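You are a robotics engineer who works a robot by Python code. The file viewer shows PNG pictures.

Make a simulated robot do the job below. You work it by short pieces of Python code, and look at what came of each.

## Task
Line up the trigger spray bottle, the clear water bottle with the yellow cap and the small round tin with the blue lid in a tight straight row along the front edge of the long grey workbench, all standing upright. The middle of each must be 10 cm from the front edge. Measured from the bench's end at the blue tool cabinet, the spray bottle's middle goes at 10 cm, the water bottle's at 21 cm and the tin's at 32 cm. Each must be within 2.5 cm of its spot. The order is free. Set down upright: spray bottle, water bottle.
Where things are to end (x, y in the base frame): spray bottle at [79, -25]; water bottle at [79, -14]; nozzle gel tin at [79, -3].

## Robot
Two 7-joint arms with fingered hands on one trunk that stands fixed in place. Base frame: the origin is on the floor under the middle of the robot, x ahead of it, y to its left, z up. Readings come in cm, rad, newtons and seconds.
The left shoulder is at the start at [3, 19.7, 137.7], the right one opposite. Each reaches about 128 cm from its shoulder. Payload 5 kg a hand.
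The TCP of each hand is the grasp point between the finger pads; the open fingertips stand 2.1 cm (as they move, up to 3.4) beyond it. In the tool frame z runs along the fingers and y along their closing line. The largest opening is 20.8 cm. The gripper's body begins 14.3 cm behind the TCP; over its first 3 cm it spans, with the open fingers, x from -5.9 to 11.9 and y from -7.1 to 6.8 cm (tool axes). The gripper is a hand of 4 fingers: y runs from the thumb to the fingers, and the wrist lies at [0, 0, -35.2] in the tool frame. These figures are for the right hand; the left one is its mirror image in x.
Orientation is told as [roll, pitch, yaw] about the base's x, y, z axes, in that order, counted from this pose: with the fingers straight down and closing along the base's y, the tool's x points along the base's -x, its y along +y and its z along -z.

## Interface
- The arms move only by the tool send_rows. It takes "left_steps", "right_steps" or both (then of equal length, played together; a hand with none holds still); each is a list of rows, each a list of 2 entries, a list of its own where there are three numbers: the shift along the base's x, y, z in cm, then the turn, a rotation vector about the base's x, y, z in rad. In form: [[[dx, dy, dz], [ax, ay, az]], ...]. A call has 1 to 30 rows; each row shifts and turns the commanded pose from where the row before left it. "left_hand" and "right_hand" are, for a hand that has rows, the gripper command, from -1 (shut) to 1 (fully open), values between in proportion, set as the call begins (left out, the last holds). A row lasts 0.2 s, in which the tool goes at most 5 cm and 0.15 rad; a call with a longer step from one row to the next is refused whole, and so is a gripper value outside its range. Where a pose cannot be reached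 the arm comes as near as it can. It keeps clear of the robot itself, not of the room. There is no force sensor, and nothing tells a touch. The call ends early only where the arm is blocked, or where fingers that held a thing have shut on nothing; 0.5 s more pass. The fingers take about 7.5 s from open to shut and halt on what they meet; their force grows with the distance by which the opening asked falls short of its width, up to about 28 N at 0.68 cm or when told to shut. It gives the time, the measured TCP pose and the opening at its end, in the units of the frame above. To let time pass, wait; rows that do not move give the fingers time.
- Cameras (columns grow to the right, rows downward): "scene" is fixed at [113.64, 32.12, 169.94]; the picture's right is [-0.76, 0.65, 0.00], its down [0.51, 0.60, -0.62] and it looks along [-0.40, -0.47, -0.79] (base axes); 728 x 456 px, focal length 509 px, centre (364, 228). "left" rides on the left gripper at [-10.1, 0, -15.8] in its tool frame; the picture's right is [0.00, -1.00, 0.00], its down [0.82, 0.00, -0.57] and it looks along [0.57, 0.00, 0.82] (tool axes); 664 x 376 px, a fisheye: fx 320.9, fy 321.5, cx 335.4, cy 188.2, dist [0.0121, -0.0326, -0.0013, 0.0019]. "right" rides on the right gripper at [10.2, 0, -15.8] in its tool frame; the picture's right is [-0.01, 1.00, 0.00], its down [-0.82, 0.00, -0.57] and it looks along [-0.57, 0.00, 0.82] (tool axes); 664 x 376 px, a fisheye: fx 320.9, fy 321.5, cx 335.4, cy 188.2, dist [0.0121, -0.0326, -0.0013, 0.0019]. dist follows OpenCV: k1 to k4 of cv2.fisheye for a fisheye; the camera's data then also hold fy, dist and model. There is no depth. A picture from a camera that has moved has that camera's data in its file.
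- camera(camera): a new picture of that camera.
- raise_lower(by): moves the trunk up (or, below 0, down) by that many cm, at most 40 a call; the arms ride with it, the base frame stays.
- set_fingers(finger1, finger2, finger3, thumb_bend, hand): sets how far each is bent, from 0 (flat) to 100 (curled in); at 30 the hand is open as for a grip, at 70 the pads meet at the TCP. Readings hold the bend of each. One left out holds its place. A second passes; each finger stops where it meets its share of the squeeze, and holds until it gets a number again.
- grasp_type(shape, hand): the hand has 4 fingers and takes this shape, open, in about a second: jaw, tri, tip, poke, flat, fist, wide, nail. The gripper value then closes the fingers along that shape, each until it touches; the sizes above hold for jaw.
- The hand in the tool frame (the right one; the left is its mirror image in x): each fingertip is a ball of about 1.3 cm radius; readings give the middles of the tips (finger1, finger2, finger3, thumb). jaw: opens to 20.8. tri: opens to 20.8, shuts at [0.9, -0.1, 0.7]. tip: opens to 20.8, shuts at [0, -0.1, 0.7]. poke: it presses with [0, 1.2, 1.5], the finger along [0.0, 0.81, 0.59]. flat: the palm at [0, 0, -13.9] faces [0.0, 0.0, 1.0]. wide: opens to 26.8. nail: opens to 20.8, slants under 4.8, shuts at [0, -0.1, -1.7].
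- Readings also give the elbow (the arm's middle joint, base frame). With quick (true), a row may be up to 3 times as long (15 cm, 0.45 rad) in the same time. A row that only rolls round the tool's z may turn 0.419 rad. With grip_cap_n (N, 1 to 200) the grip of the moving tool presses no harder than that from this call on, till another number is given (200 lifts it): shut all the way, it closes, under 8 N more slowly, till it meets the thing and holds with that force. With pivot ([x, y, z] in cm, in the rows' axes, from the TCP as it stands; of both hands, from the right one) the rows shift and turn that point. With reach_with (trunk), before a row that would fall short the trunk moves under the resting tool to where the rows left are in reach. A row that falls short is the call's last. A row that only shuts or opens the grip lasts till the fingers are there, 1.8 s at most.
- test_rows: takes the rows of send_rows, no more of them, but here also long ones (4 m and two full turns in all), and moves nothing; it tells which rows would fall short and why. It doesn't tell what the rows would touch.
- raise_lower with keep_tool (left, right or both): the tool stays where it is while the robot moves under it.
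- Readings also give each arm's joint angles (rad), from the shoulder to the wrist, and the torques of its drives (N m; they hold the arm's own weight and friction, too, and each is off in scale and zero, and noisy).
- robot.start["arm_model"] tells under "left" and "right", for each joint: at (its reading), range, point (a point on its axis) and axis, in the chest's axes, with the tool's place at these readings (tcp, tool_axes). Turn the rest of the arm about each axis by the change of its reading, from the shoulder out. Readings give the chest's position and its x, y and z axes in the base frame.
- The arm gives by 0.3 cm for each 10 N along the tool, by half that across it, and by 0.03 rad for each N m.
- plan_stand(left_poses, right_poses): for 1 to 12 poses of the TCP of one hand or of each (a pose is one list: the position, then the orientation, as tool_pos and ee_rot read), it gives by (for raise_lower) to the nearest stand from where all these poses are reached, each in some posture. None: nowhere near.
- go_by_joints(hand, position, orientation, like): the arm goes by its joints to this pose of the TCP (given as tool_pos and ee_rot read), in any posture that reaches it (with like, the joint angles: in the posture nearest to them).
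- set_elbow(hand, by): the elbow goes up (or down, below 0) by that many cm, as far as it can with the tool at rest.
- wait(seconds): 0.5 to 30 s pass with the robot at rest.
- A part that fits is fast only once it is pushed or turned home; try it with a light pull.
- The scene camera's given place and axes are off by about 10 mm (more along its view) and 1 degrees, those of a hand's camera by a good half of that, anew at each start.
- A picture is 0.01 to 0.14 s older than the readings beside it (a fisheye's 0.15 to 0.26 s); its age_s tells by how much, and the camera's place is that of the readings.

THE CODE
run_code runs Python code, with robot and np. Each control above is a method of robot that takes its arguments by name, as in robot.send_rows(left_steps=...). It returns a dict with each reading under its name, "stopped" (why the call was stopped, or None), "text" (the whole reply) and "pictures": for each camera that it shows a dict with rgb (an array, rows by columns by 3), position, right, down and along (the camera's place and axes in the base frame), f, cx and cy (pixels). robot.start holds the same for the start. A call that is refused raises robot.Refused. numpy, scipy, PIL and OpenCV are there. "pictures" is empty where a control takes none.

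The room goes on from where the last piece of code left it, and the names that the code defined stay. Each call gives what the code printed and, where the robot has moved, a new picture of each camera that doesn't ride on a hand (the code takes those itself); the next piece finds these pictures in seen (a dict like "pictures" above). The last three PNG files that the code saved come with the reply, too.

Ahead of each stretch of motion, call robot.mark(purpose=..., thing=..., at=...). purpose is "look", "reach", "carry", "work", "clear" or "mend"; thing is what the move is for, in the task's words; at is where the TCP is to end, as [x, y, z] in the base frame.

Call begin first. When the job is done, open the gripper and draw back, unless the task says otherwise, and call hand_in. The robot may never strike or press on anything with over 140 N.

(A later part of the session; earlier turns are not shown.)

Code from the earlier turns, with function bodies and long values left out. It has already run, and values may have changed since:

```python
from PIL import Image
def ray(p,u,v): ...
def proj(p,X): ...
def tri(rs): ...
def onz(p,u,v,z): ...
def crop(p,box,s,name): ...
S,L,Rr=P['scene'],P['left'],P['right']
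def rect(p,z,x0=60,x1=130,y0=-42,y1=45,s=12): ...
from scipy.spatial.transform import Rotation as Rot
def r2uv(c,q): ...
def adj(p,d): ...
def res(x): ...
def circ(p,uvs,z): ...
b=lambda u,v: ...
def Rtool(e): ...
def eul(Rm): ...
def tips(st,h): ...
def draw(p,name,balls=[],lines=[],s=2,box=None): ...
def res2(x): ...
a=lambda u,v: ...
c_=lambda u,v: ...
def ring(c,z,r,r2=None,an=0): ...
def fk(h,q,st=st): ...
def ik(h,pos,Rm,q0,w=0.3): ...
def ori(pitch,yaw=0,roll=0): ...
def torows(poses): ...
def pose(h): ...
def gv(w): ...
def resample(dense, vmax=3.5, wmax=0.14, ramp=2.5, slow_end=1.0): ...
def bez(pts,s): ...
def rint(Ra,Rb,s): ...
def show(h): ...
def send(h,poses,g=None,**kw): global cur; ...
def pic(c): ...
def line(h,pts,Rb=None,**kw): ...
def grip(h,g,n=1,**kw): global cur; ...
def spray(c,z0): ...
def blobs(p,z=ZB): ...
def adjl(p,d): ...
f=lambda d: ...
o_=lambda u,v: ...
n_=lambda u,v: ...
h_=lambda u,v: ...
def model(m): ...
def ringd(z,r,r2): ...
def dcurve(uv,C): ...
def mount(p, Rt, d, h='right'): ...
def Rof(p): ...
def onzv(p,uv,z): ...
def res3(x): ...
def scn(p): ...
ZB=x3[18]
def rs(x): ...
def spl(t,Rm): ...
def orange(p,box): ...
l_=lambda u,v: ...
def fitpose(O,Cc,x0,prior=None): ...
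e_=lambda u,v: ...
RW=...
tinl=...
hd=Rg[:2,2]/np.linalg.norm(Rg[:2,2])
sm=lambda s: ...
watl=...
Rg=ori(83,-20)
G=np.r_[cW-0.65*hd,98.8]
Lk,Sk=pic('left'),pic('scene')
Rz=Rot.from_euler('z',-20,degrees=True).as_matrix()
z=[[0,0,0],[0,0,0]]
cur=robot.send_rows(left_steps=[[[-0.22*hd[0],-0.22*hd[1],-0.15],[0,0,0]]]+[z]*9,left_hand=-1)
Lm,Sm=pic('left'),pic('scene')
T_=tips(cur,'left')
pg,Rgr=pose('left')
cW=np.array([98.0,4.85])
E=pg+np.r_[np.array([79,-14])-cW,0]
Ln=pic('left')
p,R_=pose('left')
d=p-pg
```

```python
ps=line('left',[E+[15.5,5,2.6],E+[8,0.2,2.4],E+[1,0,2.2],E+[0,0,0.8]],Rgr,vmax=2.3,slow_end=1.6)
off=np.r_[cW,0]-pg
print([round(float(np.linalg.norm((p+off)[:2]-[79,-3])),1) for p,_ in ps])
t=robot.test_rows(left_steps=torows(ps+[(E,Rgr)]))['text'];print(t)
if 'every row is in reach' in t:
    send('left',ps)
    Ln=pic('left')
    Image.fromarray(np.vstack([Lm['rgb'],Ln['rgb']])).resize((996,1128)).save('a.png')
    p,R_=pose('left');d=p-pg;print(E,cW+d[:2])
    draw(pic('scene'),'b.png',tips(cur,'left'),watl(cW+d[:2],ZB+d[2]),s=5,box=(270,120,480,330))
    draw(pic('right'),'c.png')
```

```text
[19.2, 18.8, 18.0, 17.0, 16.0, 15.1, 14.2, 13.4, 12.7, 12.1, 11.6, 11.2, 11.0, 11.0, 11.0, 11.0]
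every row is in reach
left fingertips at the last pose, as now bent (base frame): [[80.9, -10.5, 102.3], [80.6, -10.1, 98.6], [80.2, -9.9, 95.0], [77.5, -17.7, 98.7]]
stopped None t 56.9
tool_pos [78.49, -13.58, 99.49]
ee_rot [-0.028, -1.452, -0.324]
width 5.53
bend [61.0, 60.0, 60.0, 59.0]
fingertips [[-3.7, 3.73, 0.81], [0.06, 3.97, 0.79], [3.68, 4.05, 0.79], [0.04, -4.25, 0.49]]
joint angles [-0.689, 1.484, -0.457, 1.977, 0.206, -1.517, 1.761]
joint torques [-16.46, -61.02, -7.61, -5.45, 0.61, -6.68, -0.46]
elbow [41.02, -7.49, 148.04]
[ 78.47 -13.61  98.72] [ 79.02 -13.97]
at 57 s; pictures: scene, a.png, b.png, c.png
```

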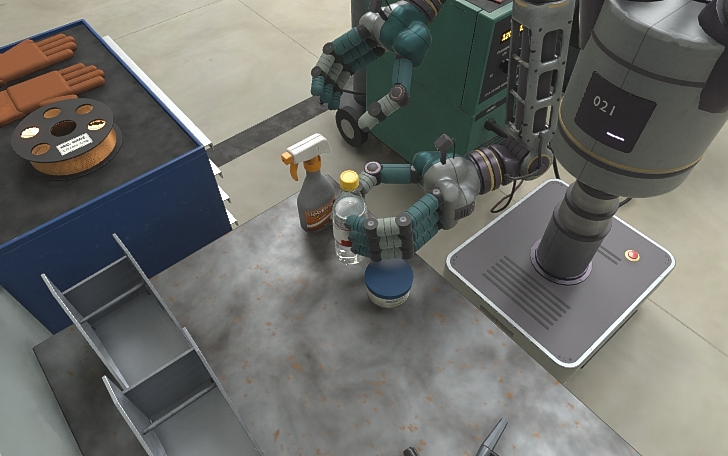

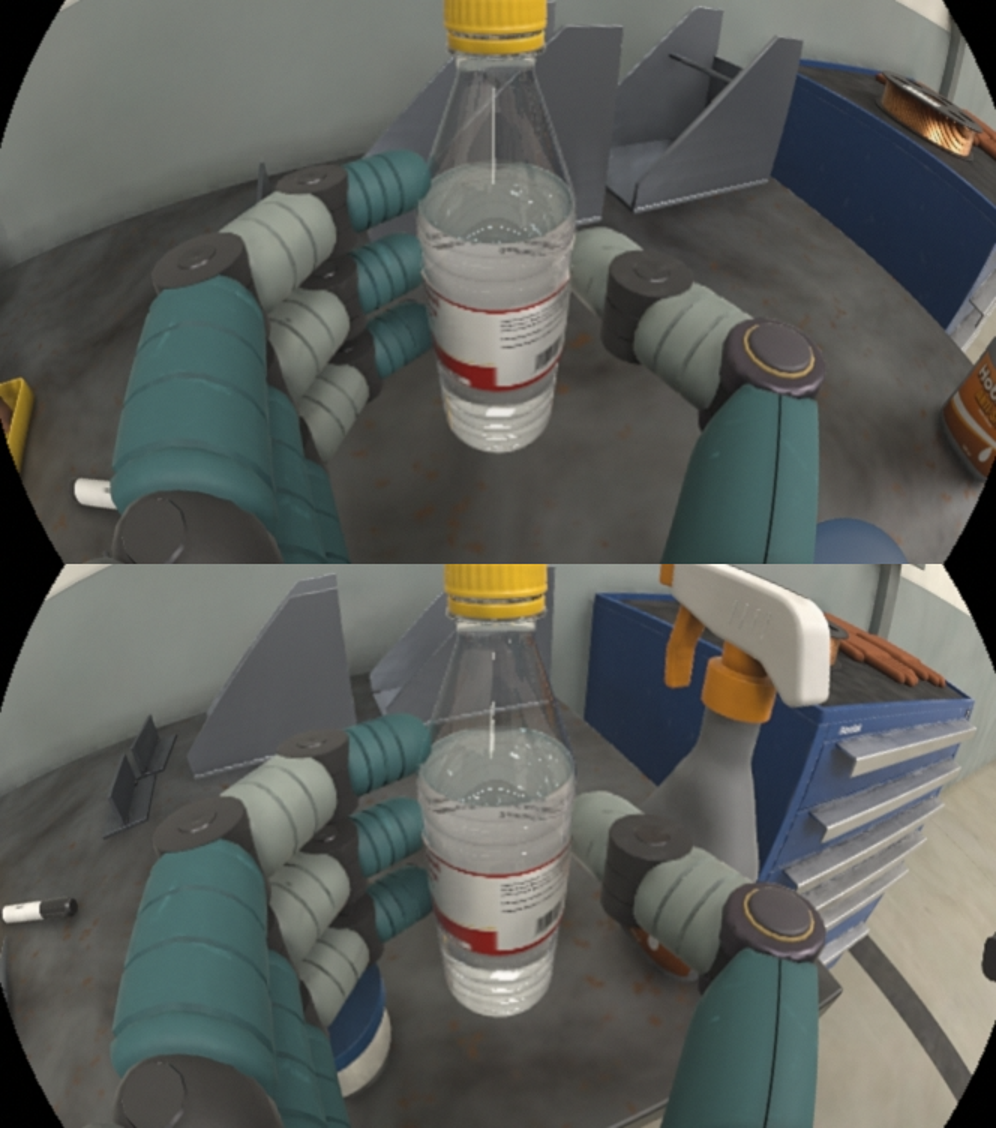

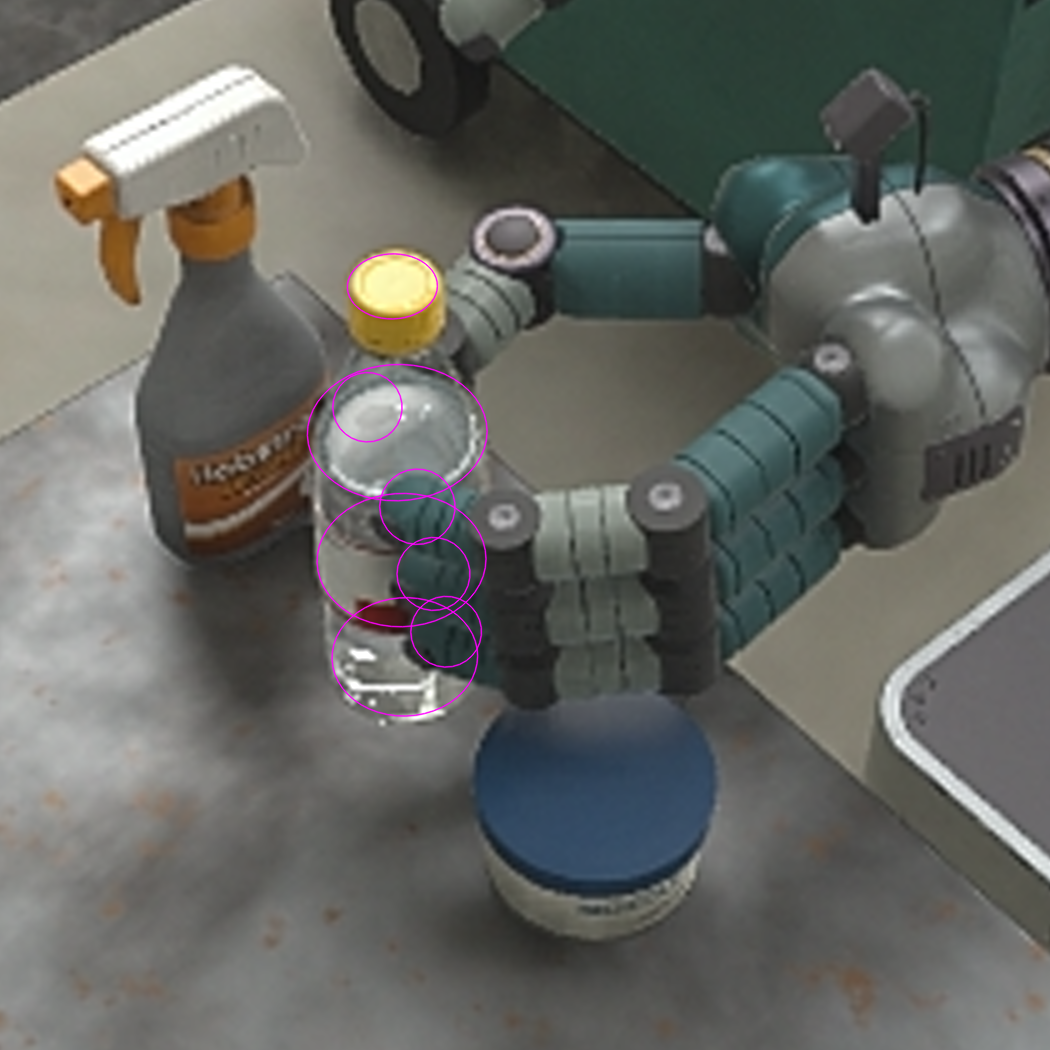

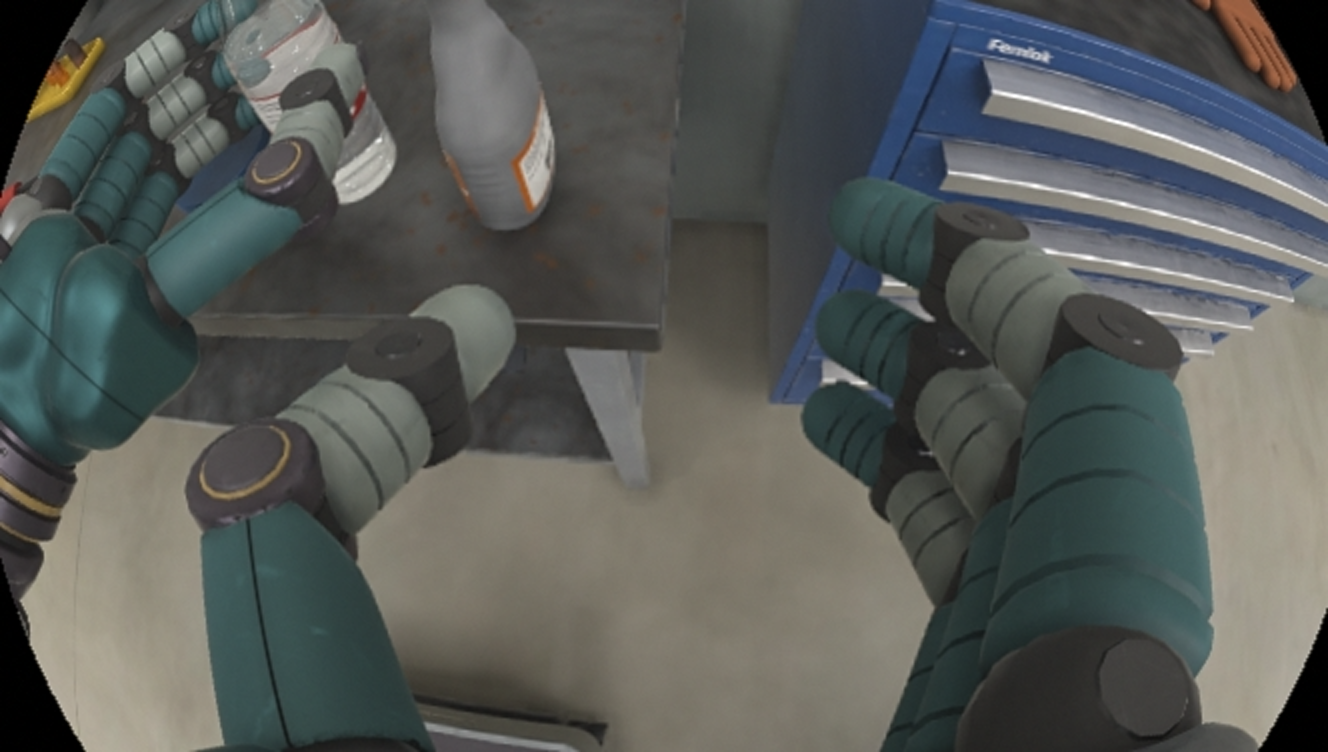

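```python
cur=robot.send_rows(left_steps=[[[0,0,-0.35],[0,0,0]],[[0,0,-0.3],[0,0,0]],[[0,0,-0.2],[0,0,0]]]);show('left')
```

```text
stopped None t 57.9
tool_pos [78.38, -13.66, 98.83]
ee_rot [-0.031, -1.454, -0.323]
width 5.53
bend [61.0, 60.0, 60.0, 59.0]
fingertips [[-3.7, 3.73, 0.81], [0.06, 3.97, 0.79], [3.68, 4.05, 0.79], [0.04, -4.25, 0.49]]
joint angles [-0.681, 1.501, -0.452, 1.962, 0.206, -1.524, 1.758]
joint torques [-15.75, -59.77, -5.58, -4.29, 0.6, -5.85, -0.58]
elbow [41.36, -7.41, 146.72]
at 58 s; pictures: scene
```

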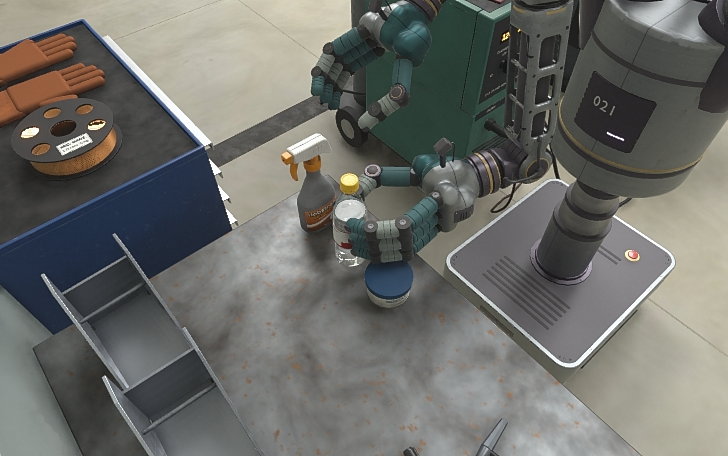

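```python
p0,Ra_=pose('left');zt=Ra_[:,2];E2=p0-zt*15+[0,0,4]
def out(): return line('left',[p0-zt*6+[0,0,0.8],p0-zt*11+[0,0,1.8],E2],ori(68,-20),vmax=2.6,wmax=0.1)
t=robot.test_rows(left_steps=torows(out()))['text'];print(t)
if 'every row is in reach' in t:
    robot.mark(purpose='clear',thing='water bottle',at=E2.tolist())
    cur=robot.send_rows(left_steps=[[[0,0,-0.08],[0,0,0]]]+[z]*3,left_hand=gv(9.0));show('left')
    if cur['left_width']>8.2: send('left',out())
    Sz=pic('scene');Lz=pic('left')
    ll=watl([79,-14])+tinl([79,-3])+spl(np.array([79,-25,ZB]),RW)
    draw(Sz,'a.png',[],ll,s=5,box=(260,120,470,330));draw(Lz,'b.png',[],ll)
    Image.fromarray(np.vstack([S['rgb'],Sz['rgb']])).resize((1092,1368)).save('c.png')
```

```text
every row is in reach
left fingertips at the last pose, as now bent (base frame): [[67.8, -5.7, 107.6], [66.6, -4.9, 104.1], [65.3, -4.4, 100.7], [63.5, -12.5, 104.2]]
stopped None t 59.8
tool_pos [78.4, -13.53, 98.65]
ee_rot [-0.032, -1.455, -0.32]
width 8.92
bend [53.0, 53.0, 53.0, 53.0]
fingertips [[-3.69, 5.71, 0.79], [0.02, 5.66, 0.76], [3.71, 5.8, 0.91], [-0.08, -5.98, 0.47]]
joint angles [-0.681, 1.503, -0.452, 1.962, 0.204, -1.524, 1.758]
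joint torques [-16.17, -57.39, -6.45, -4.88, 0.79, -5.24, -0.49]
elbow [41.12, -7.14, 146.99]
stopped None t 62.1
tool_pos [64.53, -8.53, 104.66]
ee_rot [0.005, -1.188, -0.356]
width 8.92
bend [53.0, 53.0, 53.0, 53.0]
fingertips [[-3.69, 5.71, 0.79], [0.02, 5.66, 0.76], [3.71, 5.8, 0.91], [-0.08, -5.98, 0.47]]
joint angles [-0.81, 1.204, -0.452, 2.438, 0.164, -1.417, 1.754]
joint torques [-13.11, -46.08, -3.81, -1.98, 0.46, -4.86, -0.68]
elbow [36.2, -5.81, 161.54]
at 62 s; pictures: scene, a.png, b.png, c.png
```

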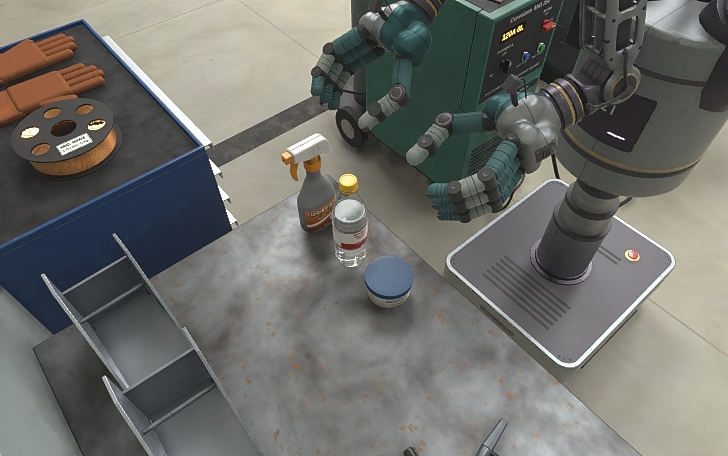

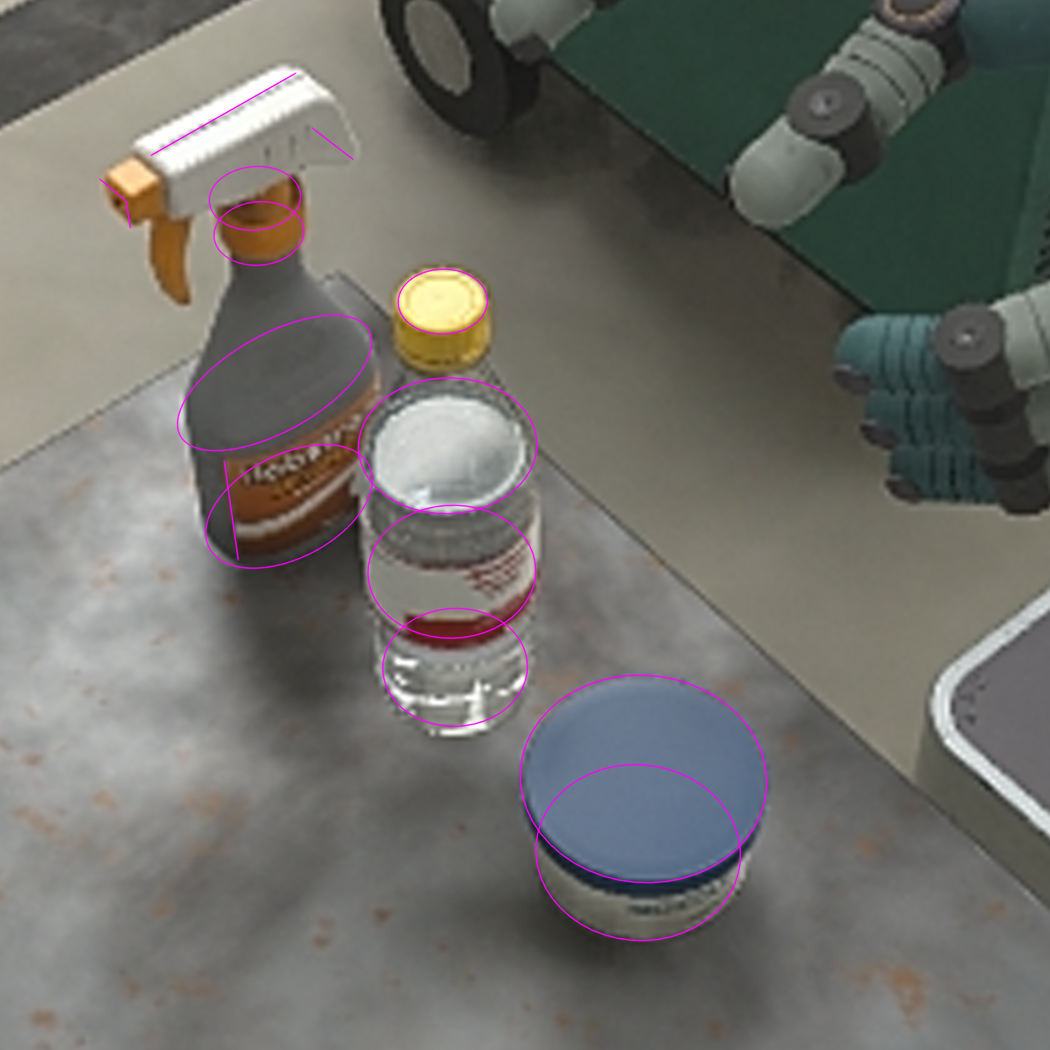

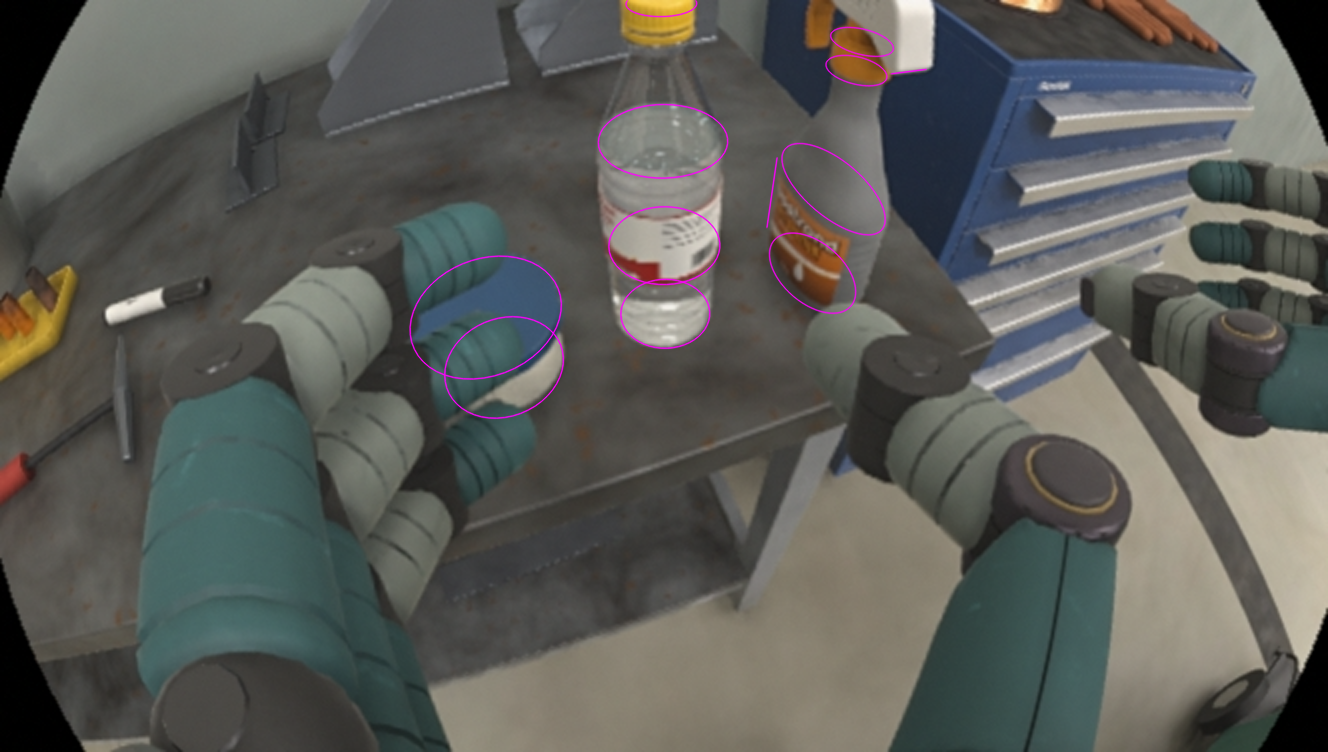

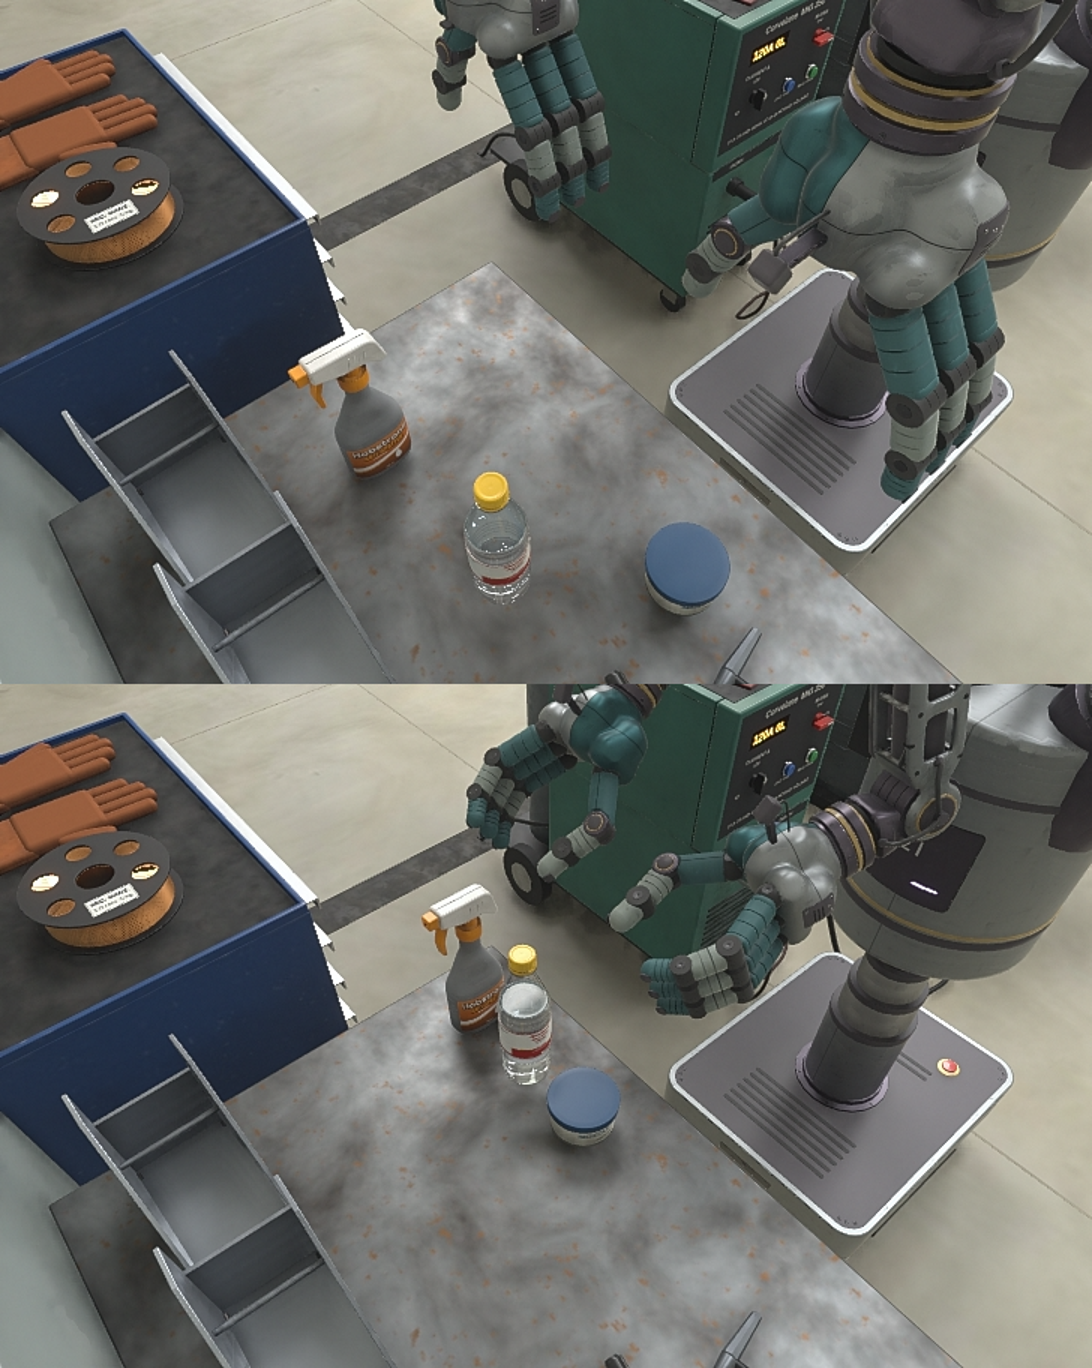

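Request:
hand_in()

```text
Handed in.
```

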